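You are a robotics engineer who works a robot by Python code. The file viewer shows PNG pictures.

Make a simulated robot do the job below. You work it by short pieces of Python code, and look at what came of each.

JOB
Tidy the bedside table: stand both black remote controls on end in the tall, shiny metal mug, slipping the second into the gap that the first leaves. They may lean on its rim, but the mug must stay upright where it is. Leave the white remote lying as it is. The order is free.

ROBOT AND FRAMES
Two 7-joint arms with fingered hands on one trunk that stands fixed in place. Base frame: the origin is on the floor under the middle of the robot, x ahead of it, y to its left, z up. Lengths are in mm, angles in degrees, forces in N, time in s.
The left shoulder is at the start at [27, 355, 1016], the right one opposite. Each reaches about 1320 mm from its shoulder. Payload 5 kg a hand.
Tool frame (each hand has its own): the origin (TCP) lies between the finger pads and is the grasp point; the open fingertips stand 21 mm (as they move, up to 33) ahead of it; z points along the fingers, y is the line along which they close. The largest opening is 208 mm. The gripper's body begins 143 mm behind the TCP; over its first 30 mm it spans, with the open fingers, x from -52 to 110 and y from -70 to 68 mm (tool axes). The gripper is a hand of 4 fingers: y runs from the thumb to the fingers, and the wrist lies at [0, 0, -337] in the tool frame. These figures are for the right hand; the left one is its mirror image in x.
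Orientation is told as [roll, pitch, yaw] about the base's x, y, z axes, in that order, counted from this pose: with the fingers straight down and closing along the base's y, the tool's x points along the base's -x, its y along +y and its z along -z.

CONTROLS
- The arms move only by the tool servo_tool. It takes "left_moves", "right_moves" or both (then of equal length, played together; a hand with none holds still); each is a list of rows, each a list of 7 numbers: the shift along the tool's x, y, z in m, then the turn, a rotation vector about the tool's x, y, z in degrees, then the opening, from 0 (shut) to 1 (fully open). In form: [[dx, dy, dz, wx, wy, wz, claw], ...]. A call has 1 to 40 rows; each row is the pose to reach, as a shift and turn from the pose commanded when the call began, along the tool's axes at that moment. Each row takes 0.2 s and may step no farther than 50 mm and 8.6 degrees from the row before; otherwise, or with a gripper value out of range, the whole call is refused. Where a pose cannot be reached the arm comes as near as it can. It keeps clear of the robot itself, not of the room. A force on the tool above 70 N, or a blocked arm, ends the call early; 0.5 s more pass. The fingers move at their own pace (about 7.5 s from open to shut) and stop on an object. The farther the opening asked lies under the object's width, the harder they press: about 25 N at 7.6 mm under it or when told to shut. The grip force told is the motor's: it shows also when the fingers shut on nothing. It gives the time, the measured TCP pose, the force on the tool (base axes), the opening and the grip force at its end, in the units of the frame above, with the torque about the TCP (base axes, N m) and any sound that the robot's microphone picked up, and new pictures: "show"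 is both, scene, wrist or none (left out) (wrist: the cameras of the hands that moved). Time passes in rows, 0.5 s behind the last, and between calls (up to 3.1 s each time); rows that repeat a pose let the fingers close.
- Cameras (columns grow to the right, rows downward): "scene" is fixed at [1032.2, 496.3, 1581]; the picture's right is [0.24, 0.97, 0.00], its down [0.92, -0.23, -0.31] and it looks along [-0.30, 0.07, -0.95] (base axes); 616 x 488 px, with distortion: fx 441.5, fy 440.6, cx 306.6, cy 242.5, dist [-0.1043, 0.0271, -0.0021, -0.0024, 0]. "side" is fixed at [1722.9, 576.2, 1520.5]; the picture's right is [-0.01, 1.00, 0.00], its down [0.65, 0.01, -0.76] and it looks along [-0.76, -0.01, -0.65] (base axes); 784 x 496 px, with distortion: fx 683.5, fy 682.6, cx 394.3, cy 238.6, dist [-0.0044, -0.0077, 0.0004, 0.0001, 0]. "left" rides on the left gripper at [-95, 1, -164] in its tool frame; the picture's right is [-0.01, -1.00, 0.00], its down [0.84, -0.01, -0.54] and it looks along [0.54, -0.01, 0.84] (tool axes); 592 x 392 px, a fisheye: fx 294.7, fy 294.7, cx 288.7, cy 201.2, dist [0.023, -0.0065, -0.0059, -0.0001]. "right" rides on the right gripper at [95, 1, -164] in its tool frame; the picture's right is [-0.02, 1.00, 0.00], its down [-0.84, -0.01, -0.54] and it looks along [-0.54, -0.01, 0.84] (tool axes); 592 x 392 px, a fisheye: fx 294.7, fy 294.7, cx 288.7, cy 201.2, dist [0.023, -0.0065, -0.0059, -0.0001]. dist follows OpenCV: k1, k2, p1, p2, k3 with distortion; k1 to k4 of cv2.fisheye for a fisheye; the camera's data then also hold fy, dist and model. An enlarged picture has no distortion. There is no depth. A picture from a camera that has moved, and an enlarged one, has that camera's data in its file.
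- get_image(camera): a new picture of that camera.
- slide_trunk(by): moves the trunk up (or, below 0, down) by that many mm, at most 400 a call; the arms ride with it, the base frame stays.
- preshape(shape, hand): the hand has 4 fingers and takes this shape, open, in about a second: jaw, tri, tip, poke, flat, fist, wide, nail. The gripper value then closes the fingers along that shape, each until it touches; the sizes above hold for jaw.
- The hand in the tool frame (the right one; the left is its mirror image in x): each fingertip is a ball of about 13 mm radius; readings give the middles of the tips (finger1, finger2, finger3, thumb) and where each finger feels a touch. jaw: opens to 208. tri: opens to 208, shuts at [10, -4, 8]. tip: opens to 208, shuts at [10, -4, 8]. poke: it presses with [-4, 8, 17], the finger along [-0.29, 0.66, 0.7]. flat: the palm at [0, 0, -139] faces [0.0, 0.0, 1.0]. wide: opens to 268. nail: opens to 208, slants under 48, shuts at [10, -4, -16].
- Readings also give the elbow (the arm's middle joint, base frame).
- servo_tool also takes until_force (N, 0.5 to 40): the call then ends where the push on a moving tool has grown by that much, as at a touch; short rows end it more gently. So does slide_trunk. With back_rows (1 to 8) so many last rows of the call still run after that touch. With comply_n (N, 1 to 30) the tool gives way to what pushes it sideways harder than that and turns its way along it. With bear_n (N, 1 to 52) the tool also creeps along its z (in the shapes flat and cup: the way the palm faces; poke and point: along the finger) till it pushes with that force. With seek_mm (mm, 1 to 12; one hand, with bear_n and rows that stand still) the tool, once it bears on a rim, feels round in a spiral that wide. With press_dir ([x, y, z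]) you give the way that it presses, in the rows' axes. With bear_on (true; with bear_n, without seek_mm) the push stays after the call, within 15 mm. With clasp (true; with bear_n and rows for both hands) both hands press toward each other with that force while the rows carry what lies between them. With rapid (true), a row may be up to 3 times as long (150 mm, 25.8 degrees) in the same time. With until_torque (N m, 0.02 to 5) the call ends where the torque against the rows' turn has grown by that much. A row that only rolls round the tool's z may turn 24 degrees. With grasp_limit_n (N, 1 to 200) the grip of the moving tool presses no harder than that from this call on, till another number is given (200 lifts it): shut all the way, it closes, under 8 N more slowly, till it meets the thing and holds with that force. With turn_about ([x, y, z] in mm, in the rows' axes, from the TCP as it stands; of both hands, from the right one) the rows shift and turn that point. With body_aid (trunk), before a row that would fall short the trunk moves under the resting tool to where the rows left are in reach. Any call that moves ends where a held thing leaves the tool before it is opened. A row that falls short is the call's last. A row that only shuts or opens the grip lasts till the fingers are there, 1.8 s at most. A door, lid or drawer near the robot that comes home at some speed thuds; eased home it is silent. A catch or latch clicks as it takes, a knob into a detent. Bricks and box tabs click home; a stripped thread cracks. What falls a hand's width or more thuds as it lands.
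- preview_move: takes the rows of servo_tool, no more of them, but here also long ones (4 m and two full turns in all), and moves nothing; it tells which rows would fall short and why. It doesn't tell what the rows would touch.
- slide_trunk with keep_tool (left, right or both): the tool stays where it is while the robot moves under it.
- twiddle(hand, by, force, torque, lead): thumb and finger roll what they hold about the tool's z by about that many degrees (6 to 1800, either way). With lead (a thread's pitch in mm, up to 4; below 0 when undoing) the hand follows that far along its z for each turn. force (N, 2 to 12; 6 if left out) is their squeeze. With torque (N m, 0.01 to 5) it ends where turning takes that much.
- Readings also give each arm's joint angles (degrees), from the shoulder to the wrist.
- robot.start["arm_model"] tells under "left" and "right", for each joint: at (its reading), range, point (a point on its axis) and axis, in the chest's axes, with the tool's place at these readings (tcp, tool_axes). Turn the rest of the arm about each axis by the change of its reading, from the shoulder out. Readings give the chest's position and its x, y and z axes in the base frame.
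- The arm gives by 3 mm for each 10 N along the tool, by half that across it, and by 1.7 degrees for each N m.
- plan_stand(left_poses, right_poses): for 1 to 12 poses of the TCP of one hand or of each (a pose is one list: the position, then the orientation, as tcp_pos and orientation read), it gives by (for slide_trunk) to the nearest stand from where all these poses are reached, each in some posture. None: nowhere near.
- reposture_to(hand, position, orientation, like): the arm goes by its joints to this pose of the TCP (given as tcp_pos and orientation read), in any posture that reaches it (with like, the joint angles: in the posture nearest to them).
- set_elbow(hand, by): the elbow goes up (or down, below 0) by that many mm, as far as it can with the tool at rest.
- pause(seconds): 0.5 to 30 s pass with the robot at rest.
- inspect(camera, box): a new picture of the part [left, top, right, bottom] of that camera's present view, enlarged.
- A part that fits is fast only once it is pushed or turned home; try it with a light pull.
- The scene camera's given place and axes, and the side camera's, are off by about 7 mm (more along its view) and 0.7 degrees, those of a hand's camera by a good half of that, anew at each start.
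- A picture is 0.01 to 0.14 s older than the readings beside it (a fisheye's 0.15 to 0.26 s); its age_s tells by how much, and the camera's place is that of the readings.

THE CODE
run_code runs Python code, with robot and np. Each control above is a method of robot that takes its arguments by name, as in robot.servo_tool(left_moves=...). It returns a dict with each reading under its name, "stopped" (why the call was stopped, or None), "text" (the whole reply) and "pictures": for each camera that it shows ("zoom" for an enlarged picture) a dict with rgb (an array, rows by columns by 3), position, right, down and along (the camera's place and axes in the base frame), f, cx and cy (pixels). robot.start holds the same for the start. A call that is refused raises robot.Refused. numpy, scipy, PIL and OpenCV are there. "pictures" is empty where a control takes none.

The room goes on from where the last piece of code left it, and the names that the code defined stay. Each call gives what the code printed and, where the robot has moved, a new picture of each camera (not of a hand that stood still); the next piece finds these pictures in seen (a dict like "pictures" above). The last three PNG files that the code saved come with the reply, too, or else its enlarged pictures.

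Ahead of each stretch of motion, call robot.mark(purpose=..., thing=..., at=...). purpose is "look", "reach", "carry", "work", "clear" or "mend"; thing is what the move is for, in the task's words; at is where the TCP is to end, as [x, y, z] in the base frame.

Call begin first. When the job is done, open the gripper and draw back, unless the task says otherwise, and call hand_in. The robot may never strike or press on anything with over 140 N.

Request:
begin()

```text
The code runs in /workdir/runs/start0.
clock: 0.0
left_tcp_pos: [902.9, 354.4, 855.5]
left_orientation: [0.0, 0.0, 0.0]
left_ft_force: [-0.4, 0.5, -0.4]
left_ft_torque: [0.0, 0.01, 0.01]
left_finger_gap: 208.0
left_gripper_force: 0.1
left_shape: jaw
left_fingertips: [[-28.8, 117.0, 7.9], [28.8, 117.0, 7.7], [29.3, -117.2, 8.3], [-29.1, -116.7, 8.3]]
left_joint angles: [101.2, 27.7, -86.1, 58.0, -87.2, 101.5, -59.1]
left_elbow: [489.0, 561.0, 1096.0]
right_tcp_pos: [648.2, 187.3, 854.0]
right_orientation: [0.1, 0.0, 42.0]
right_ft_force: [-0.3, -0.5, 0.3]
right_ft_torque: [-0.03, -0.03, -0.01]
right_finger_gap: 207.9
right_gripper_force: 0.1
right_shape: jaw
right_fingertips: [[28.8, 116.6, 8.6], [-28.8, 115.3, 8.7], [-29.5, -116.0, 8.7], [29.1, -117.2, 7.9]]
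right_joint angles: [123.1, -9.3, -111.9, 70.6, -50.8, 78.3, 117.5]
right_elbow: [457.7, -238.7, 1263.6]
trunk travel left (down, up): [-395.0, 226.0]
chest position: [6.7, 0.1, 1017.6]
chest axes: [[0.9996, 0.0, -0.0281], [0.0, 1.0, 0.0], [0.0281, 0.0, 0.9996]]
at 0 s; pictures: scene, right, left, side
```

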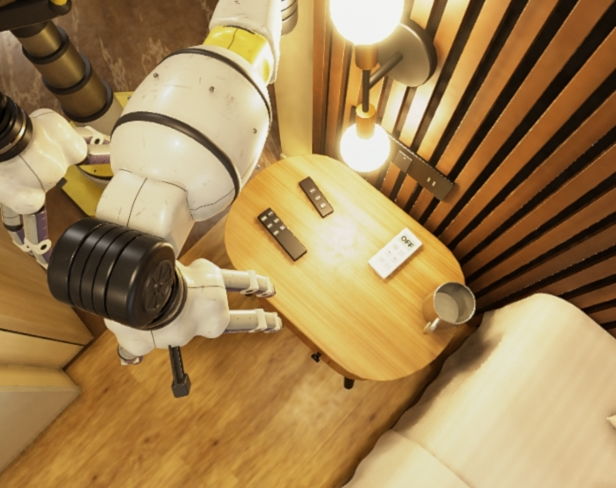

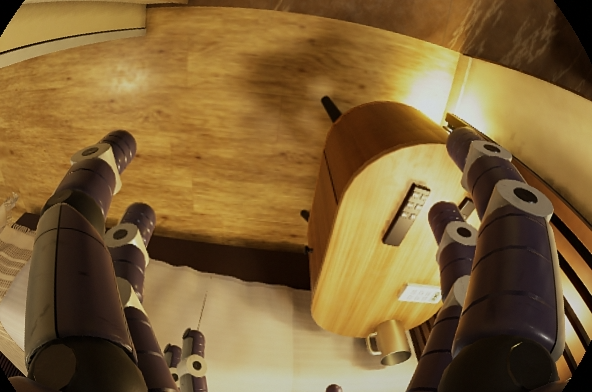

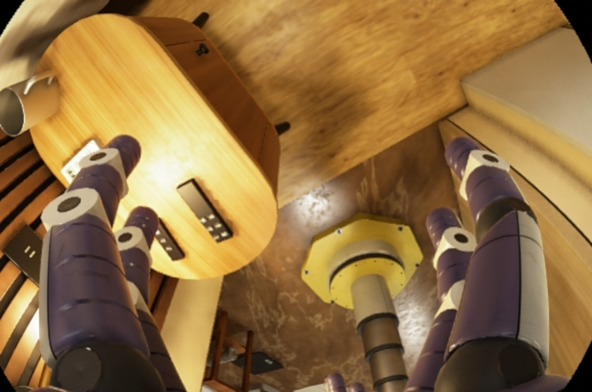

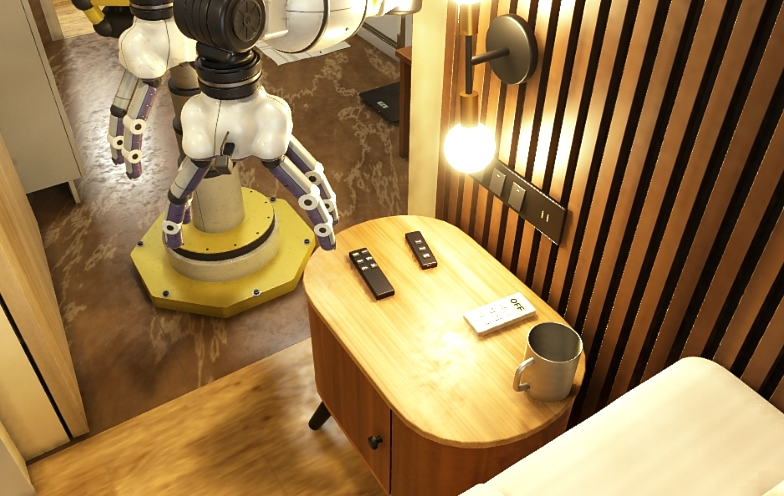

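```python
import cv2, json
from PIL import Image
print(robot.start.keys())
for k,v in robot.start['pictures'].items():
    print(k,{a:(b if a!='rgb' else b.shape) for a,b in v.items()})
print(robot.start['arm_model'])
Z={}
def insp(name,cam,box):
    r=robot.inspect(camera=cam,box=box)
    p=r['pictures']['zoom']; Z[name]=p
    Image.fromarray(p['rgb']).save(name+'.png')
    print(name,{a:(b if a!='rgb' else b.shape) for a,b in p.items()})
    return p
insp('sc_rem','scene',[240,160,360,280])
insp('si_rem','side',[335,210,455,310])
insp('si_mug','side',[490,305,610,415])
```

```text
dict_keys(['stopped', 'text', 'clock', 'left_tcp_pos', 'left_orientation', 'left_ft_force', 'left_ft_torque', 'left_finger_gap', 'left_gripper_force', 'left_shape', 'left_fingertips', 'left_joint angles', 'left_elbow', 'right_tcp_pos', 'right_orientation', 'right_ft_force', 'right_ft_torque', 'right_finger_gap', 'right_gripper_force', 'right_shape', 'right_fingertips', 'right_joint angles', 'right_elbow', 'trunk travel left (down, up)', 'chest position', 'chest axes', 'pictures', 'arm_model'])
scene {'position': array([1032.2,  496.3, 1581. ]), 'right': array([0.2422, 0.9702, 0.    ]), 'down': array([ 0.9226, -0.2303, -0.3095]), 'along': array([-0.3003,  0.075 , -0.9509]), 'f': 441.5, 'cx': 306.6, 'cy': 242.5, 'fy': 440.6, 'dist': array([-0.1043,  0.0271, -0.0021, -0.0024,  0.    ]), 'model': 'radial', 'age_s': 0.027, 'rgb': (488, 616, 3)}
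right {'position': array([ 576.3,  122.6, 1019.9]), 'right': array([-0.6577,  0.7533,  0.0009]), 'down': array([0.6347, 0.5534, 0.5393]), 'along': array([ 0.4058,  0.3553, -0.8421]), 'f': 294.7, 'cx': 288.7, 'cy': 201.2, 'fy': 294.7, 'dist': array([ 0.023 , -0.0065, -0.0059, -0.0001]), 'model': 'fisheye', 'age_s': 0.234, 'rgb': (392, 592, 3)}
left {'position': array([ 998. ,  355.3, 1017.9]), 'right': array([ 1.480e-02, -9.999e-01,  6.000e-04]), 'down': array([-0.8421, -0.0121,  0.5392]), 'along': array([-0.5391, -0.0085, -0.8422]), 'f': 294.7, 'cx': 288.7, 'cy': 201.2, 'fy': 294.7, 'dist': array([ 0.023 , -0.0065, -0.0059, -0.0001]), 'model': 'fisheye', 'age_s': 0.192, 'rgb': (392, 592, 3)}
side {'position': array([1722.9,  576.2, 1520.5]), 'right': array([-0.015 ,  0.9999,  0.    ]), 'down': array([ 0.6457,  0.0097, -0.7635]), 'along': array([-0.7634, -0.0114, -0.6458]), 'f': 683.5, 'cx': 394.3, 'cy': 238.6, 'fy': 682.6, 'dist': array([-0.0044, -0.0077,  0.0004,  0.0001,  0.    ]), 'model': 'radial', 'age_s': 0.041, 'rgb': (496, 784, 3)}
{'left': {'at': [101.16, 27.74, -86.1, 58.02, -87.17, 101.54, -59.13], 'range': [[-66.0, 170.0], [-23.0, 147.0], [-147.0, 147.0], [2.0, 144.0], [-164.0, 164.0], [-115.0, 115.0], [-172.0, 172.0]], 'point': [[20.0, 268.6, 0.0], [20.0, 355.3, 0.0], [152.8, 426.5, 26.2], [479.0, 559.7, 93.1], [623.4, 516.1, 129.0], [890.5, 355.4, 200.5], [892.1, 355.4, 145.6]], 'axis': [[0.0, -1.0, 0.0], [-0.1935, 0.0, 0.9811], [-0.8683, -0.4655, -0.1712], [0.2241, -0.0602, -0.9727], [-0.8352, 0.5025, -0.2235], [0.5127, 0.8585, 0.0143], [-0.028, 0.0001, 0.9996]], 'slides': [False, False, False, False, False, False, False], 'tcp': [900.0, 355.4, -136.5], 'tool_axes': [[-0.9996, -0.0002, -0.028], [-0.0002, 1.0, -0.0001], [0.028, -0.0001, -0.9996]]}, 'right':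 {'at': [123.13, -9.26, -111.92, 70.58, -50.82, 78.34, 117.5], 'range': [[-66.0, 170.0], [-23.0, 147.0], [-147.0, 147.0], [2.0, 144.0], [-164.0, 164.0], [-115.0, 115.0], [-172.0, 172.0]], 'point': [[20.0, -268.6, 0.0], [20.0, -355.3, 0.0], [146.4, -330.7, 82.5], [444.2, -239.3, 260.2], [524.7, -106.9, 255.0], [636.4, 186.5, 193.5], [638.0, 186.5, 138.5]], 'axis': [[0.0, -1.0, 0.0], [0.5465, 0.0, -0.8374], [0.8265, 0.161, 0.5394], [-0.5573, 0.3684, 0.7441], [0.3492, 0.9171, -0.1925], [-0.936, 0.351, -0.0258], [0.0276, 0.0002, -0.9996]], 'slides': [False, False, False, False, False, False, False], 'tcp': [645.7, 186.5, -143.5], 'tool_axes': [[-0.7434, -0.6685, -0.0206], [-0.6683, 0.7437, -0.0183], [0.0276, 0.0002, -0.9996]]}}
sc_rem {'position': array([1032.2,  496.3, 1581. ]), 'right': array([0.2422, 0.9702, 0.    ]), 'down': array([ 0.9226, -0.2303, -0.3095]), 'along': array([-0.3003,  0.075 , -0.9509]), 'f': 1782.6, 'cx': 334.5, 'cy': 335.3, 'age_s': 0.027, 'rgb': (488, 616, 3)}
si_rem {'position': array([1722.9,  576.2, 1520.5]), 'right': array([-0.015 ,  0.9999,  0.    ]), 'down': array([ 0.6457,  0.0097, -0.7635]), 'along': array([-0.7634, -0.0114, -0.6458]), 'f': 3421.5, 'cx': 388.4, 'cy': 143.2, 'age_s': 0.041, 'rgb': (501, 784, 3)}
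si_mug {'position': array([1722.9,  576.2, 1520.5]), 'right': array([-0.015 ,  0.9999,  0.    ]), 'down': array([ 0.6457,  0.0097, -0.7635]), 'along': array([-0.7634, -0.0114, -0.6458]), 'f': 3107.2, 'cx': -316.2, 'cy': -302.3, 'age_s': 0.041, 'rgb': (501, 784, 3)}
at 0 s; pictures: sc_rem.png, si_rem.png, si_mug.png
```

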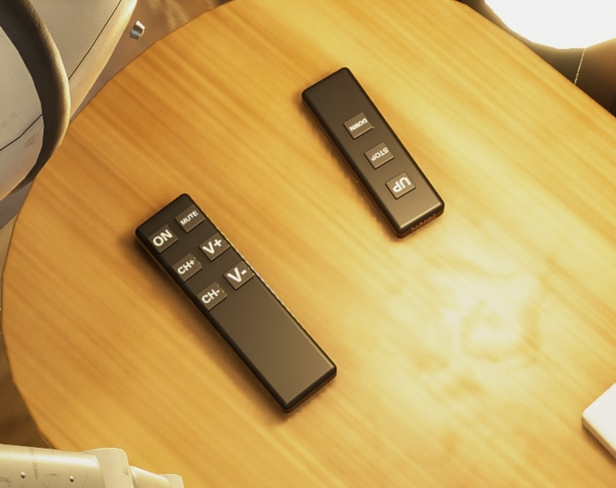

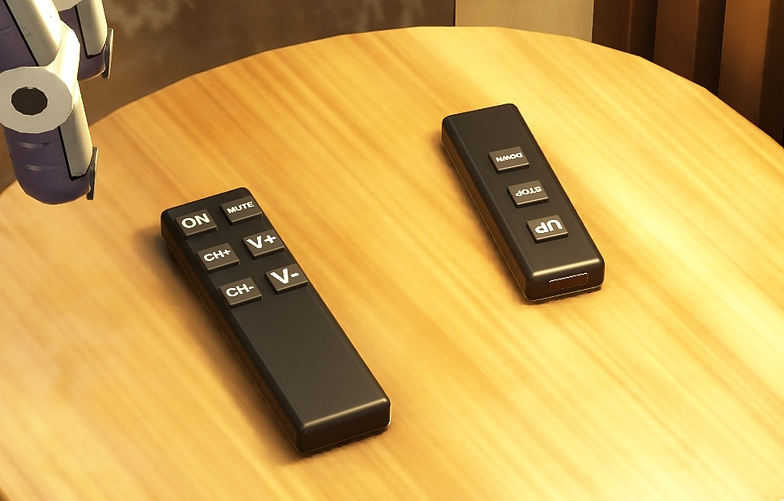

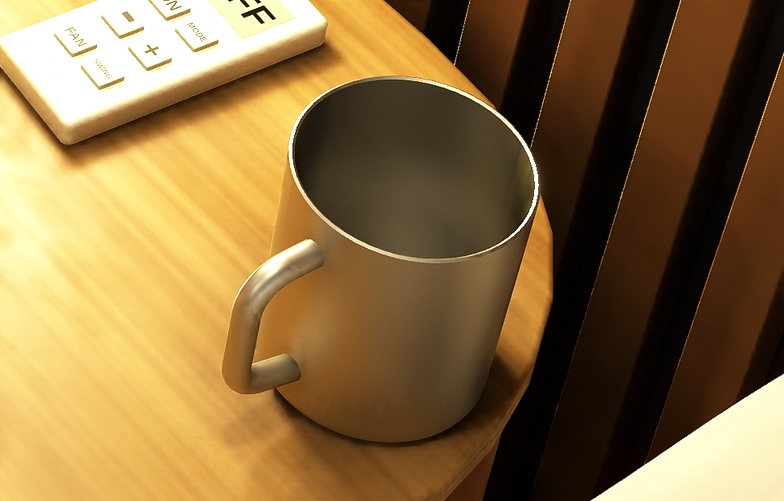

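```python
insp('sc_mug','scene',[400,260,500,350])
insp('le_rem','left',[140,165,250,275])
insp('ri_rem','right',[360,165,480,265])
```

```text
sc_mug {'position': array([1032.2,  496.3, 1581. ]), 'right': array([0.2422, 0.9702, 0.    ]), 'down': array([ 0.9226, -0.2303, -0.3095]), 'along': array([-0.3003,  0.075 , -0.9509]), 'f': 2301.7, 'cx': -457.1, 'cy': -92.2, 'age_s': 0.027, 'rgb': (488, 616, 3)}
le_rem {'position': array([ 998. ,  355.3, 1017.9]), 'right': array([ 1.480e-02, -9.999e-01,  6.000e-04]), 'down': array([-0.8421, -0.0121,  0.5392]), 'along': array([-0.5391, -0.0085, -0.8422]), 'f': 1380.3, 'cx': 774.3, 'cy': 196.5, 'age_s': 0.192, 'rgb': (592, 592, 3)}
ri_rem {'position': array([ 576.3,  122.6, 1019.9]), 'right': array([-0.6577,  0.7533,  0.0009]), 'down': array([0.6347, 0.5534, 0.5393]), 'along': array([ 0.4058,  0.3553, -0.8421]), 'f': 1143.3, 'cx': -282.1, 'cy': 231.7, 'age_s': 0.234, 'rgb': (592, 592, 3)}
at 0 s; pictures: sc_mug.png, le_rem.png, ri_rem.png
```

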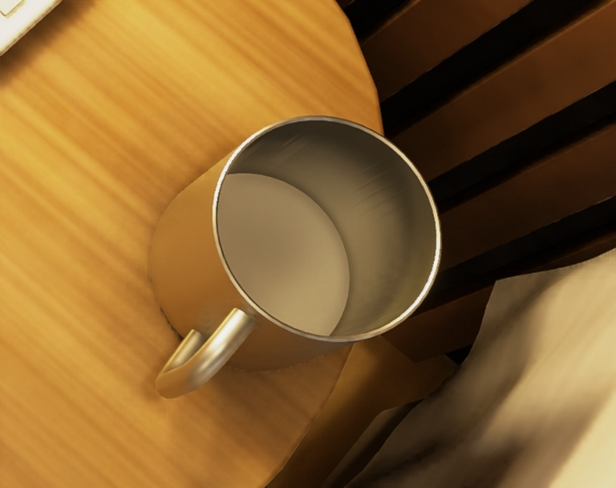

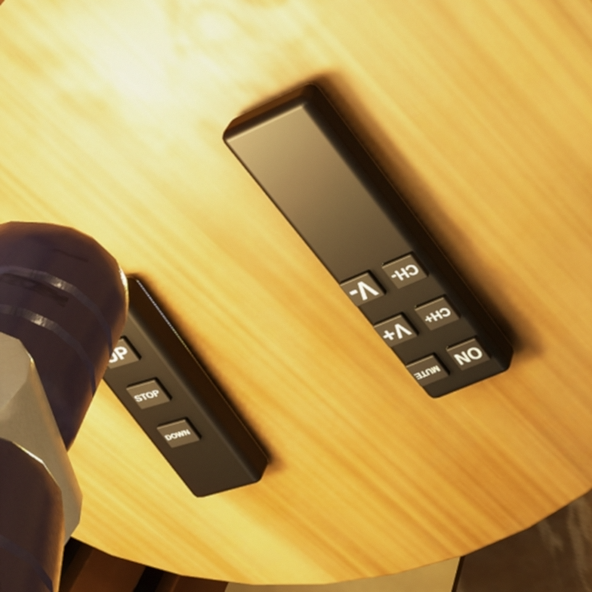

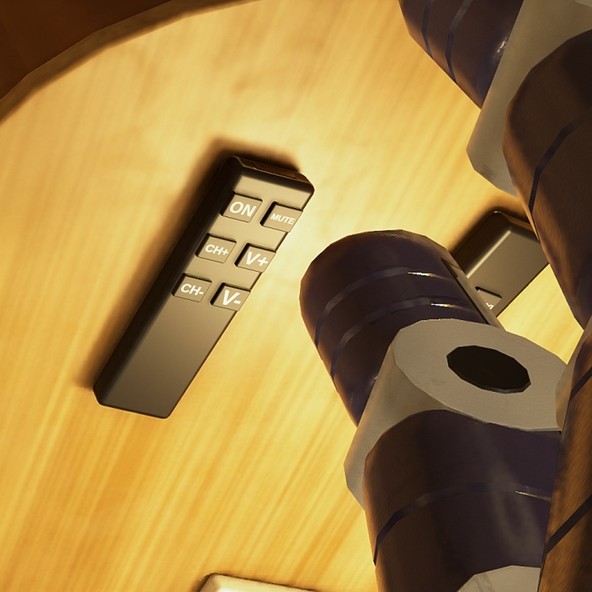

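```python
insp('le_mug','left',[0,55,110,185])
insp('ri_mug','right',[345,270,455,380])
insp('si_hand','side',[140,40,380,270])
```

```text
le_mug {'position': array([ 998. ,  355.3, 1017.9]), 'right': array([ 1.480e-02, -9.999e-01,  6.000e-04]), 'down': array([-0.8421, -0.0121,  0.5392]), 'along': array([-0.5391, -0.0085, -0.8422]), 'f': 580.9, 'cx': 991.5, 'cy': 565.1, 'age_s': 0.192, 'rgb': (592, 592, 3)}
ri_mug {'position': array([ 576.3,  122.6, 1019.9]), 'right': array([-0.6577,  0.7533,  0.0009]), 'down': array([0.6347, 0.5534, 0.5393]), 'along': array([ 0.4058,  0.3553, -0.8421]), 'f': 1087.9, 'cx': -207.9, 'cy': -261.7, 'age_s': 0.234, 'rgb': (592, 592, 3)}
si_hand {'position': array([1722.9,  576.2, 1520.5]), 'right': array([-0.015 ,  0.9999,  0.    ]), 'down': array([ 0.6457,  0.0097, -0.7635]), 'along': array([-0.7634, -0.0114, -0.6458]), 'f': 1484.8, 'cx': 684.1, 'cy': 432.8, 'age_s': 0.041, 'rgb': (501, 784, 3)}
at 0 s; pictures: le_mug.png, ri_mug.png, si_hand.png
```

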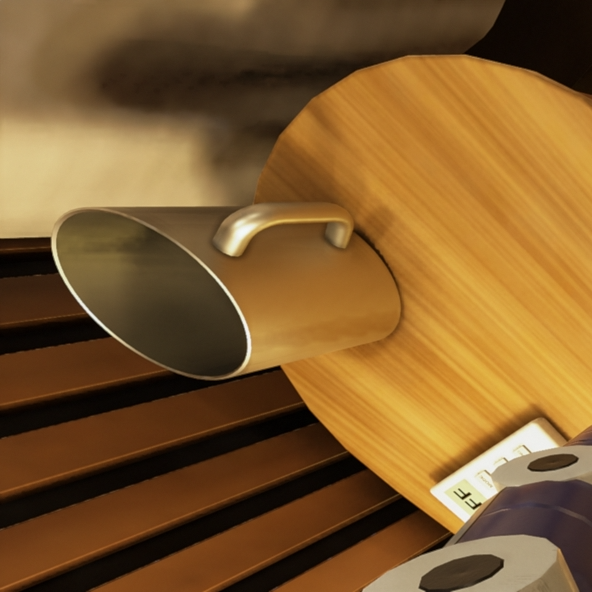

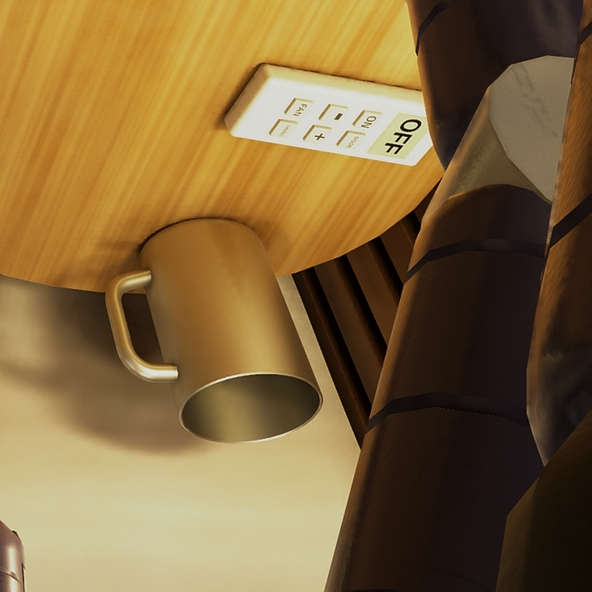

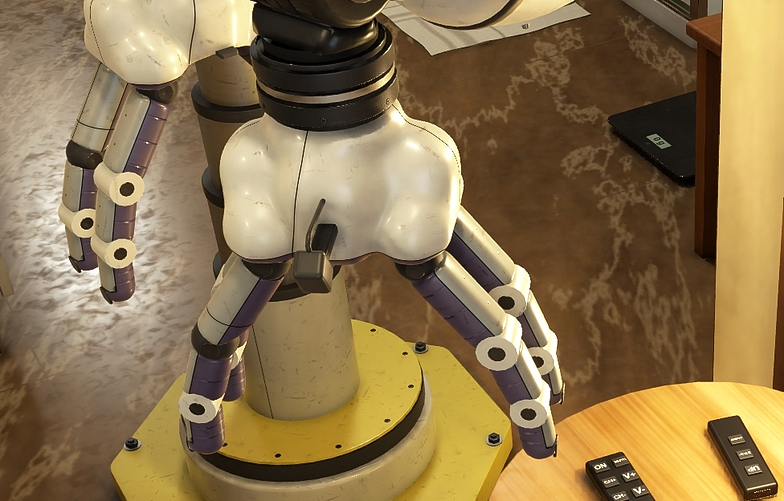

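```python
from scipy.spatial.transform import Rotation as Rot
from scipy.optimize import least_squares
np.set_printoptions(precision=1,suppress=True,linewidth=160)
def camR(p): 
    R=np.array([p['right'],p['down'],p['along']]).T
    u,s,vt=np.linalg.svd(R); return u@vt
def ray(p,uv,corr=None):
    R=camR(p); o=np.array(p['position'],float)
    if corr is not None:
        o=o+corr[:3]; R=Rot.from_rotvec(np.radians(corr[3:])).as_matrix()@R
    K=np.array([[p['f'],0,p['cx']],[0,p.get('fy',p['f']),p['cy']],[0,0,1.]])
    pt=np.array([[uv]],float)
    if p.get('model')=='fisheye': n=cv2.fisheye.undistortPoints(pt,K,np.array(p['dist'],float))[0,0]
    elif p.get('model')=='radial': n=cv2.undistortPoints(pt,K,np.array(p['dist'],float))[0,0]
    else: n=[(uv[0]-p['cx'])/p['f'],(uv[1]-p['cy'])/p['f']]
    d=R@np.array([n[0],n[1],1]); return o,d/np.linalg.norm(d)
def proj(p,X,corr=None):
    R=camR(p); o=np.array(p['position'],float)
    if corr is not None:
        o=o+corr[:3]; R=Rot.from_rotvec(np.radians(corr[3:])).as_matrix()@R
    X=np.atleast_2d(np.array(X,float)); c=(X-o)@R
    K=np.array([[p['f'],0,p['cx']],[0,p.get('fy',p['f']),p['cy']],[0,0,1.]])
    if p.get('model')=='fisheye': return cv2.fisheye.projectPoints(c[None],np.zeros(3),np.zeros(3),K,np.array(p['dist'],float))[0].reshape(-1,2)
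    if p.get('model')=='radial': return cv2.projectPoints(c,np.zeros(3),np.zeros(3),K,np.array(p['dist'],float))[0].reshape(-1,2)
    return np.c_[p['cx']+p['f']*c[:,0]/c[:,2],p['cy']+p['f']*c[:,1]/c[:,2]]
def tri(rays):
    A=np.zeros((3,3));b=np.zeros(3)
    for o,d in rays:
        M=np.eye(3)-np.outer(d,d);A+=M;b+=M@o
    X=np.linalg.solve(A,b)
    return X,[np.linalg.norm(np.cross(X-o,d)) for o,d in rays]
def onz(r,z): o,d=r; return o+d*(z-o[2])/d[2]
obs={'sc_rem':dict(ON=(162,238),MUTE=(189,218),CHp=(187,267),Vp=(213,247),CHm=(212,296),Vm=(238,276),DOWN=(359,125),STOP=(379,155),UP=(401,185)),
'si_rem':dict(ON=(196,221),MUTE=(240,208),CHp=(217,255),Vp=(262,242),CHm=(240,290),Vm=(286,277),DOWN=(509,158),STOP=(528,192),UP=(547,228)),
'le_rem':dict(ON=(468,355),MUTE=(427,372),CHp=(437,314),Vp=(396,332),CHm=(405,272),Vm=(363,290),DOWN=(177,435),STOP=(147,395)),
'ri_rem':dict(ON=(242,209),MUTE=(283,218),CHp=(217,251),Vp=(258,260),CHm=(193,290),Vm=(231,298)),
'si_mug':dict(FAN=(75,38),SWING=(102,71),plus=(150,52),minus=(124,19),MODE=(197,33)),
'ri_mug':dict(FAN=(300,109),SWING=(285,130),plus=(319,137),minus=(335,116),MODE=(353,142))}
names=sorted({k for o in obs.values() for k in o})
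P0={}
for n in names:
    X,e=tri([ray(Z[c],o[n]) for c,o in obs.items() if n in o]); P0[n]=X; print(n,X,np.array(e))
rim={'sc_mug':[(215,215),(222,175),(250,138),(310,117),(370,131),(420,175),(440,240),(425,293),(385,328),(335,339),(285,327),(240,290),(220,250)],
'si_mug':[(290,150),(303,113),(340,86),(395,77),(450,87),(500,115),(530,155),(538,190),(525,226),(490,251),(440,261),(380,252),(330,225),(300,188)],
'le_mug':[(53,245),(62,217),(90,208),(140,221),(190,254),(230,298),(250,350),(240,373),(215,379),(165,365),(110,330),(70,286)],
'ri_mug':[(180,415),(195,393),(230,377),(265,373),(300,379),(322,398),(310,419),(275,436),(235,442),(198,436)]}
bot={'sc_mug':[(150,255),(156,223),(154,295),(168,322),(250,370)],
'si_mug':[(280,396),(310,420),(350,437),(390,442),(430,437),(462,420)],
'le_mug':[(360,232),(385,262),(400,300),(397,325)],
'ri_mug':[(142,250),(165,228),(205,218),(235,221),(252,230)]}
cams=['sc','si','le','ri']
def res(x,show=False):
    C={c:x[6*i:6*i+6] for i,c in enumerate(cams)}
    r=[]
    for c in cams:
        s=(6,0.5) if c in('sc','si') else (3,0.3)
        r+=list(C[c][:3]/s[0])+list(C[c][3:]/s[1])
    mx,my,mz,mr,tz,br=x[24:30]
    P={n:x[30+3*i:33+3*i] for i,n in enumerate(names)}
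    for c,o in obs.items():
        for n,uv in o.items():
            oo,d=ray(Z[c],uv,C[c[:2]]); r+=list(np.cross(P[n]-oo,d)/0.4)
    for c,l in rim.items():
        for uv in l:
            X=onz(ray(Z[c],uv,C[c[:2]]),mz); r.append((np.hypot(X[0]-mx,X[1]-my)-mr)/0.7)
    for c,l in bot.items():
        for uv in l:
            X=onz(ray(Z[c],uv,C[c[:2]]),tz); r.append((np.hypot(X[0]-mx,X[1]-my)-br)/1.0)
    return np.array(r)
x0=np.r_[np.zeros(24),[970,830,670,42,550,42],np.concatenate([P0[n] for n in names])]
s=least_squares(res,x0)
C={c:s.x[6*i:6*i+6] for i,c in enumerate(cams)}
np.set_printoptions(precision=2)
print(C,s.cost); print('mug',s.x[24:30])
P={n:s.x[30+3*i:33+3*i] for i,n in enumerate(names)}
for n in P: print(n,P[n])
cov=np.linalg.inv(s.jac.T@s.jac); print(np.sqrt(np.diag(cov))[24:36])
```

```text
CHm [669.8 505.4 560.4] [ 5.8 11.1  5.7  8. ]
CHp [648.4 494.8 560.7] [ 5.9 11.2  5.5  8.1]
DOWN [572.1 619.2 546.7] [7.8 9.1 6.4]
FAN [798.5 734.9 560.4] [9.3 9.3]
MODE [794.7 787.1 560.9] [9.7 9.7]
MUTE [617.1 502.9 560.2] [ 5.9 11.5  5.7  8.2]
ON [626.5 484.3 560.5] [ 5.8 11.1  5.5  7.9]
STOP [595.4 626.9 546.9] [7.2 8.7 6.1]
SWING [817.1 744.9 560.2] [9.5 9.5]
UP [619.  635.4 541.8] [7.6 7.6]
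Vm [660.5 523.9 559.9] [ 5.4 11.1  5.9  8. ]
Vp [638.9 513.2 560.6] [ 5.5 11.6  5.8  8.7]
minus [787.5 756.5 561. ] [9.3 9.3]
plus [806.3 766.  561. ] [9.7 9.7]
{'sc': array([ 0.63, -0.25, -3.15,  0.13,  0.16,  0.53]), 'si': array([-2.56, -1.4 , -0.1 ,  0.76,  0.55,  0.08]), 'le': array([ 1.25,  1.42,  2.9 ,  0.5 ,  0.16, -0.5 ]), 'ri': array([-0.77, -1.  , -2.08,  0.02, -0.36,  0.26])} 31.27539409760544
mug [943.68 843.07 658.68  44.95 551.58  44.21]
CHm [668.16 508.99 566.38]
CHp [646.83 498.36 566.65]
DOWN [579.61 621.64 567.4 ]
FAN [792.29 739.06 566.72]
MODE [788.28 791.4  567.36]
MUTE [615.57 506.41 566.17]
ON [625.04 487.85 566.41]
STOP [602.35 629.27 567.43]
SWING [810.8  749.13 566.61]
UP [624.62 637.34 566.44]
Vm [658.9  527.42 565.94]
Vp [637.35 516.8  566.55]
minus [781.18 760.77 567.36]
plus [799.96 770.3  567.43]
[2.74 3.55 3.34 0.24 3.86 0.56 2.58 2.78 3.83 2.62 2.78 3.87]
at 0 s; pictures: none, as the robot has not moved
```

```python
def R_(name,uv): return ray(Z[name],uv,C[name[:2]])
for k in ['scene','side','left','right']: Z[k]=robot.start['pictures'][k]
print('TV top')
for c,l in {'sc_rem':[(135,230),(186,192),(338,370),(285,408)],'si_rem':[(160,211),(247,186),(391,402),(298,430)],'le_rem':[(222,138),(305,95),(505,372),(433,399)],'ri_rem':[(240,168),(315,187),(167,419),(100,403)]}.items():
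    print(c,[onz(R_(c,uv),565)[:2] for uv in l])
print('small top')
for c,l in {'sc_rem':[(301,92),(346,66),(444,203),(399,231)],'si_rem':[(442,117),(515,102),(605,262),(529,277)]}.items():
    print(c,[onz(R_(c,uv),565)[:2] for uv in l])
for z in (545,548,551):
    print(z,onz(R_('si_rem',(301,457)),z),onz(R_('si_rem',(391,427)),z),onz(R_('si_rem',(528,302)),z),onz(R_('si_rem',(603,288)),z))
print('bulb low',tri([R_('scene',(365,147)),R_('side',(469,148))]))
print('lamp base',tri([R_('scene',(410,52)),R_('side',(512,49))]))
print('socket',tri([R_('scene',(366,120)),R_('side',(469,107))]))
print('switch corner',tri([R_('scene',(455,184)),R_('side',(567,209))]))
print('switch corner b',tri([R_('scene',(443,202)),R_('side',(558,245))]))
print('usb',tri([R_('scene',(431,182)),R_('side',(545,216))]))
print('bed corner',tri([R_('scene',(542,293)),R_('side',(695,357))]))
print('table edge',[onz(R_('scene',uv),551)[:2] for uv in [(225,235),(250,180),(310,154),(350,170),(440,240),(465,280),(440,350),(380,380),(330,360),(240,275)]])
print('white',[onz(R_('scene',uv),566)[:2] for uv in [(369,262),(405,228),(422,243),(385,278)]])
insp('si_wall','side',[400,0,784,400])
insp('sc_wall','scene',[280,0,616,340])
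insp('si_rem2','side',[360,270,410,305])
```

```text
TV top
sc_rem [array([615.08, 472.68]), array([597.8 , 508.14]), array([730.74, 572.21]), array([746.27, 536.3 ])]
si_rem [array([617.24, 472.27]), array([599.62, 508.54]), array([731.17, 572.61]), array([748.24, 535.95])]
le_rem [array([730.06, 570.76]), array([749.17, 535.45]), array([614.96, 473.54]), array([599.33, 506.44])]
ri_rem [array([613.23, 469.43]), array([596.33, 503.69]), array([727.83, 569.45]), array([744.2 , 534.19])]
small top
sc_rem [array([548.28, 592.25]), array([537.3 , 623.91]), array([641.72, 660.47]), array([653.18, 629.13])]
si_rem [array([549.9 , 592.28]), array([538.3 , 624.66]), array([644. , 661.2]), array([654.44, 629.1 ])]
545 [743.27 536.91 545.  ] [725.02 572.8  545.  ] [647.98 629.57 545.  ] [638.14 661.62 545.  ]
548 [746.28 537.02 548.  ] [728.08 572.8  548.  ] [651.27 629.4  548.  ] [641.47 661.36 548.  ]
551 [749.28 537.14 551.  ] [731.14 572.81 551.  ] [654.57 629.23 551.  ] [644.8  661.09 551.  ]
bulb low (array([639.11, 704.94, 845.13]), [np.float64(0.6111272501042497), np.float64(0.6111272501043796)])
lamp base (array([ 579.59,  773.32, 1015.3 ]), [np.float64(3.8436881586281397), np.float64(3.8436881586277223)])
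socket (array([631.37, 698.67, 925.76]), [np.float64(0.5147580794685053), np.float64(0.5147580794684413)])
switch corner (array([723.73, 883.09, 772.21]), [np.float64(0.09132669623375726), np.float64(0.09132669623377886)])
switch corner b (array([727.83, 880.28, 689.95]), [np.float64(0.697716355996713), np.float64(0.6977163559966651)])
usb (array([690.98, 854.19, 729.72]), [np.float64(0.3736648733306203), np.float64(0.3736648733308852)])
bed corner (array([ 971.7 , 1059.12,  652.71]), [np.float64(12.169026674505986), np.float64(12.169026674505668)])
table edge [array([638.92, 385.11]), array([505.8 , 474.28]), array([468.01, 642.42]), array([537.76, 732.47]), array([775.62, 899.98]), array([887.47, 927.27]), array([1031.01,  814.85]), array([1061.09,  661.15]), array([990.84, 562.53]), array([747.49, 402.07])]
white [array([791.9 , 708.57]), array([729.32, 819.01]), array([776.26, 848.08]), array([838.73, 734.77])]
si_wall {'position': array([1722.9,  576.2, 1520.5]), 'right': array([-0.01,  1.  ,  0.  ]), 'down': array([ 0.65,  0.01, -0.76]), 'along': array([-0.76, -0.01, -0.65]), 'f': 852.5, 'cx': 274.3, 'cy': 299.2, 'age_s': 0.041, 'rgb': (501, 784, 3)}
sc_wall {'position': array([1032.2,  496.3, 1581. ]), 'right': array([0.24, 0.97, 0.  ]), 'down': array([ 0.92, -0.23, -0.31]), 'along': array([-0.3 ,  0.07, -0.95]), 'f': 588.1, 'cx': 161.9, 'cy': 348.6, 'age_s': 0.027, 'rgb': (488, 616, 3)}
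si_rem2 {'position': array([1722.9,  576.2, 1520.5]), 'right': array([-0.01,  1.  ,  0.  ]), 'down': array([ 0.65,  0.01, -0.76]), 'along': array([-0.76, -0.01, -0.65]), 'f': 9789.8, 'cx': 525.0, 'cy': -451.0, 'age_s': 0.041, 'rgb': (501, 784, 3)}
at 0 s; pictures: si_wall.png, sc_wall.png, si_rem2.png
```

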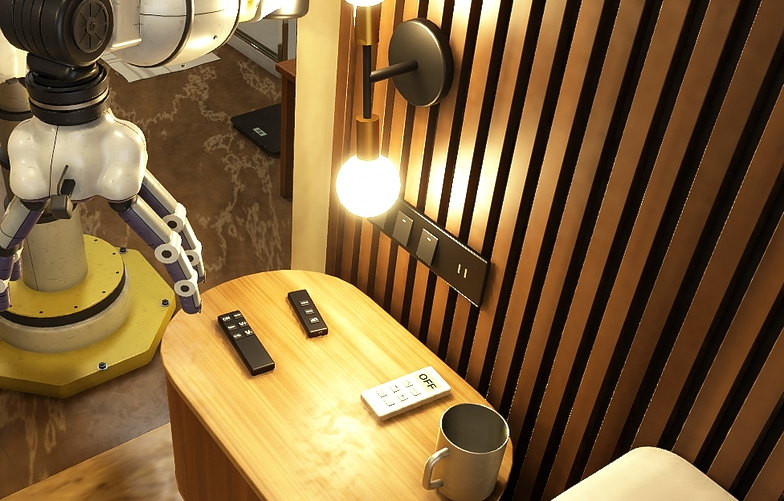

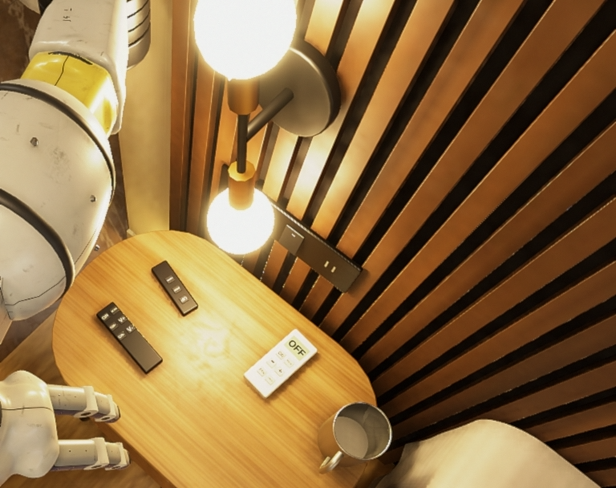

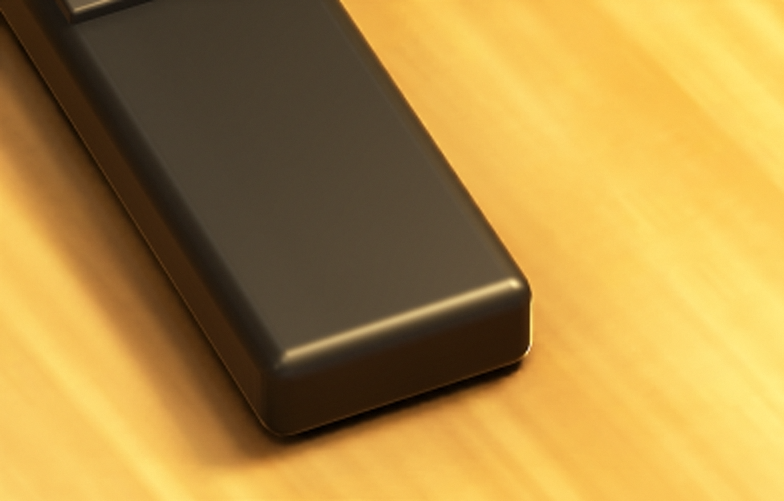

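```python
def Rk(k,uv): return ray(Z[k],uv,C[k[:2]])
def vedge(lst):
    A=[];b=[]
    for k,uv in lst:
        o,d=Rk(k,uv); n=np.array([-d[1],d[0]]);n/=np.linalg.norm(n);A.append(n);b.append(n@o[:2])
    A=np.array(A);b=np.array(b);x=np.linalg.lstsq(A,b,rcond=None)[0];return x,A@x-b
insp('le_pil','left',[130,260,290,392])
insp('ri_pil','right',[400,20,592,260])
insp('sc_pil','scene',[240,0,400,190])
print(vedge([('side',(413,30)),('side',(408,210)),('scene',(279,90)),('scene',(283,155)),('left',(222,282)),('left',(201,388))]))
print(vedge([('side',(447,5)),('side',(436,210)),('scene',(313,10)),('scene',(313,150)),('left',(178,285)),('left',(165,330))]))
```

```text
le_pil {'position': array([ 998. ,  355.3, 1017.9]), 'right': array([ 0.01, -1.  ,  0.  ]), 'down': array([-0.84, -0.01,  0.54]), 'along': array([-0.54, -0.01, -0.84]), 'f': 835.5, 'cx': 587.7, 'cy': -141.8, 'age_s': 0.192, 'rgb': (592, 592, 3)}
ri_pil {'position': array([ 576.3,  122.6, 1019.9]), 'right': array([-0.66,  0.75,  0.  ]), 'down': array([0.63, 0.55, 0.54]), 'along': array([ 0.41,  0.36, -0.84]), 'f': 239.9, 'cx': 77.3, 'cy': 514.3, 'age_s': 0.234, 'rgb': (592, 592, 3)}
sc_pil {'position': array([1032.2,  496.3, 1581. ]), 'right': array([0.24, 0.97, 0.  ]), 'down': array([ 0.92, -0.23, -0.31]), 'along': array([-0.3 ,  0.07, -0.95]), 'f': 1084.5, 'cx': 272.4, 'cy': 616.9, 'age_s': 0.027, 'rgb': (488, 616, 3)}
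(array([174.87, 606.87]), array([-4.74, -2.51, 10.05,  2.83, -1.04, -4.71]))
(array([378.95, 668.11]), array([-3.72,  1.23, -1.1 ,  6.26,  1.74, -4.51]))
at 0 s; pictures: le_pil.png, ri_pil.png, sc_pil.png
```

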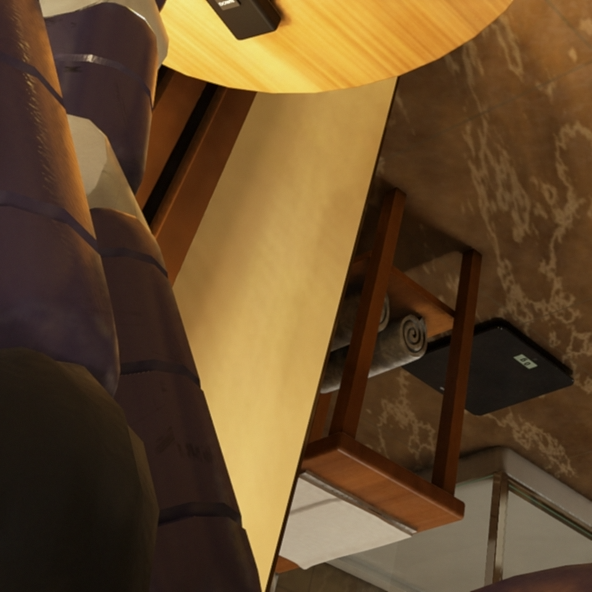

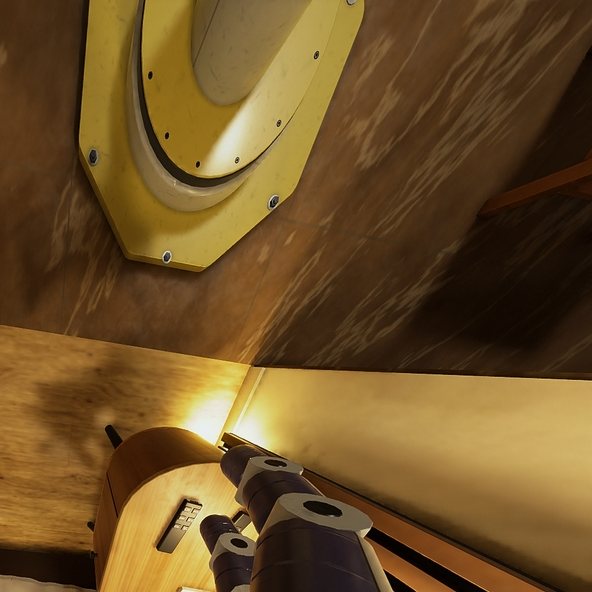

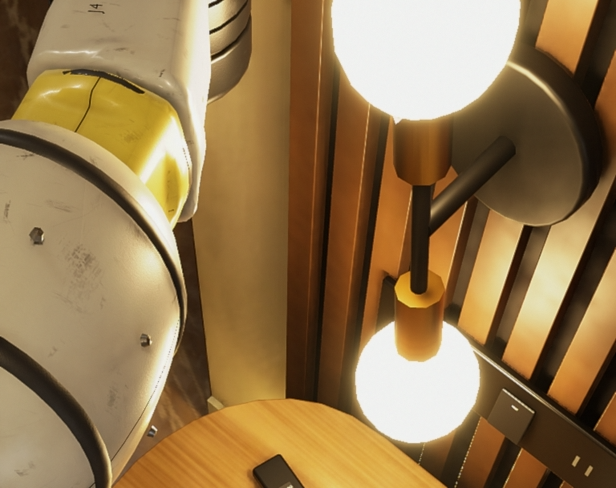

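```python
print('floor corner',onz(R_('ri_pil',(250,365)),0),onz(R_('ri_pil',(222,430)),0),onz(R_('ri_pil',(0,326)),0))
print(vedge([('side',(413,30)),('side',(408,210)),('sc_pil',(193,230)),('sc_pil',(210,395)),('le_pil',(398,77)),('le_pil',(270,590)),('ri_pil',(300,369)),('ri_pil',(580,380))]))
print(vedge([('side',(447,5)),('side',(436,210)),('sc_pil',(291,10)),('sc_pil',(286,395)),('le_pil',(255,95)),('le_pil',(175,283)),('ri_pil',(230,433)),('ri_pil',(590,557))]))
print('upper bulb',tri([R_('scene',(367,2)),R_('side',(469,-22))]))
print('lamp T',tri([R_('sc_pil',(423,232)),R_('si_wall',(367,77))]))
print('bulb',tri([R_('sc_pil',(418,381)),R_('si_wall',(367,185))]), 62/1084.5*np.linalg.norm(np.array([1032.2,496.3,1581])-[637,703,845]))
AM=robot.start['arm_model']['left']
ch_p=np.array(robot.start['chest position']); ch_R=np.array(robot.start['chest axes']).T
q0=np.array(AM['at']); lo,hi=np.array(AM['range']).T
def fk(q,dz=0):
    R=np.eye(3);t=np.zeros(3);pts=[];axs=[]
    for i in range(7):
        p=np.array(AM['point'][i]);a=np.array(AM['axis'][i]);a=a/np.linalg.norm(a)
        pts.append(R@p+t);axs.append(R@a)
        Ri=Rot.from_rotvec(a*np.radians(q[i]-q0[i])).as_matrix()
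        t=t+R@(p-Ri@p);R=R@Ri
    tcp=R@np.array(AM['tcp'])+t; Rt=R@np.array(AM['tool_axes']).T
    off=ch_p+[0,0,dz]
    return ch_R@tcp+off, ch_R@Rt, np.array(pts)@ch_R.T+off, np.array(axs)@ch_R.T
print(fk(q0))
r=robot.preview_move(left_moves=[[0.1,0.0,0.1,0,0,0,1]]); print(r)
```

```text
floor corner [180.65 597.31   0.  ] [368.23 727.59   0.  ] [ 679.35 -136.54    0.  ]
(array([181.35, 602.01]), array([-0.  ,  2.23,  1.34,  0.98, -0.71, -5.13,  1.72, -0.02]))
(array([364.59, 672.55]), array([ -7.2 ,  -2.19,  -0.8 ,   3.12,   7.13,   5.28,  18.61, -25.26]))
upper bulb (array([ 584.77,  685.42, 1137.83]), [np.float64(1.8093846486147702), np.float64(1.8093846486146912)])
lamp T (array([ 628.84,  690.28, 1012.29]), [np.float64(0.18472368404177014), np.float64(0.1847236840420666)])
bulb (array([641.75, 704.15, 848.66]), [np.float64(1.0281313219677468), np.float64(1.0281313219672454)]) 49.19887127923138
(array([902.5 , 355.5 , 855.86]), array([[-1., -0., -0.],
       [-0.,  1., -0.],
       [ 0., -0., -1.]]), array([[  26.69,  268.7 , 1017.04],
       [  26.69,  355.4 , 1017.04],
       [ 160.18,  426.6 , 1039.5 ],
       [ 488.12,  559.8 , 1097.2 ],
       [ 633.48,  516.2 , 1129.03],
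       [ 902.48,  355.5 , 1193.  ],
       [ 902.53,  355.5 , 1138.07]]), array([[ 0.  , -1.  ,  0.  ],
       [-0.17,  0.  ,  0.99],
       [-0.87, -0.47, -0.15],
       [ 0.2 , -0.06, -0.98],
       [-0.84,  0.5 , -0.2 ],
       [ 0.51,  0.86, -0.  ],
       [ 0.  ,  0.  ,  1.  ]]))
{'stopped': None, 'text': 'every row is in reach\nleft fingertips at the last pose, as now bent (base frame): [[832.0, 472.0, 747.0], [774.0, 472.0, 747.0], [774.0, 238.0, 747.0], [832.0, 238.0, 747.0]]', 'every row is in reach': '', 'left fingertips at the last pose, as now bent (base frame)': [[832.0, 472.0, 747.0], [774.0, 472.0, 747.0], [774.0, 238.0, 747.0], [832.0, 238.0, 747.0]], 'pictures': {}}
at 0 s; pictures: scene, side
```

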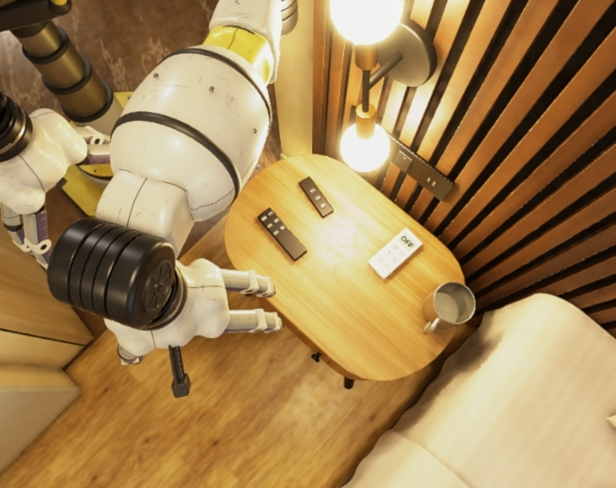

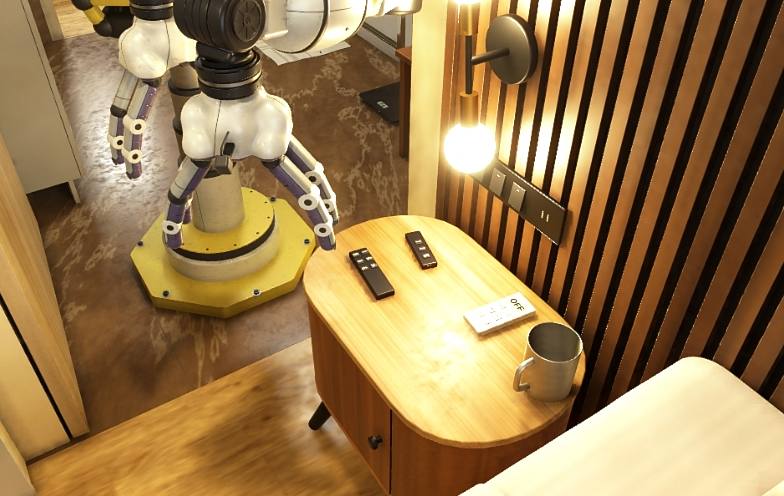

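```python
def overlay(name,sph,out):
    p=Z[name]; im=p['rgb'].copy(); c=C.get(name[:2]) if name[:2] in('sc','si') else None
    for X,r in sph:
        uv=proj(p,X,c)[0]; d=(np.array(X)-p['position'])@p['along']
        if d>0: cv2.circle(im,tuple(int(v) for v in uv),max(2,int(r*p['f']/d)),(0,255,0),1)
    Image.fromarray(im).save(out)
Z['sc_arm']=robot.inspect(camera='scene',box=[0,0,400,400])['pictures']['zoom']
Z['si_arm']=robot.inspect(camera='side',box=[60,0,460,260])['pictures']['zoom']
tcp,Rt,pts,axs=fk(q0)
fa=(pts[5]-pts[4])/np.linalg.norm(pts[5]-pts[4])
sph=[(pts[3],70),(pts[3]+axs[3]*80,55),(pts[4],50),(pts[4]+fa*110,85),(pts[4]+fa*220,55),(pts[5],65),(pts[6],50),(tcp-Rt[:,2]*185,75),(tcp+Rt@[-95,0,-164],15)]
overlay('sc_arm',sph,'o1.png');overlay('si_arm',sph,'o2.png')
```

```text
at 0 s; pictures: o1.png, o2.png
```

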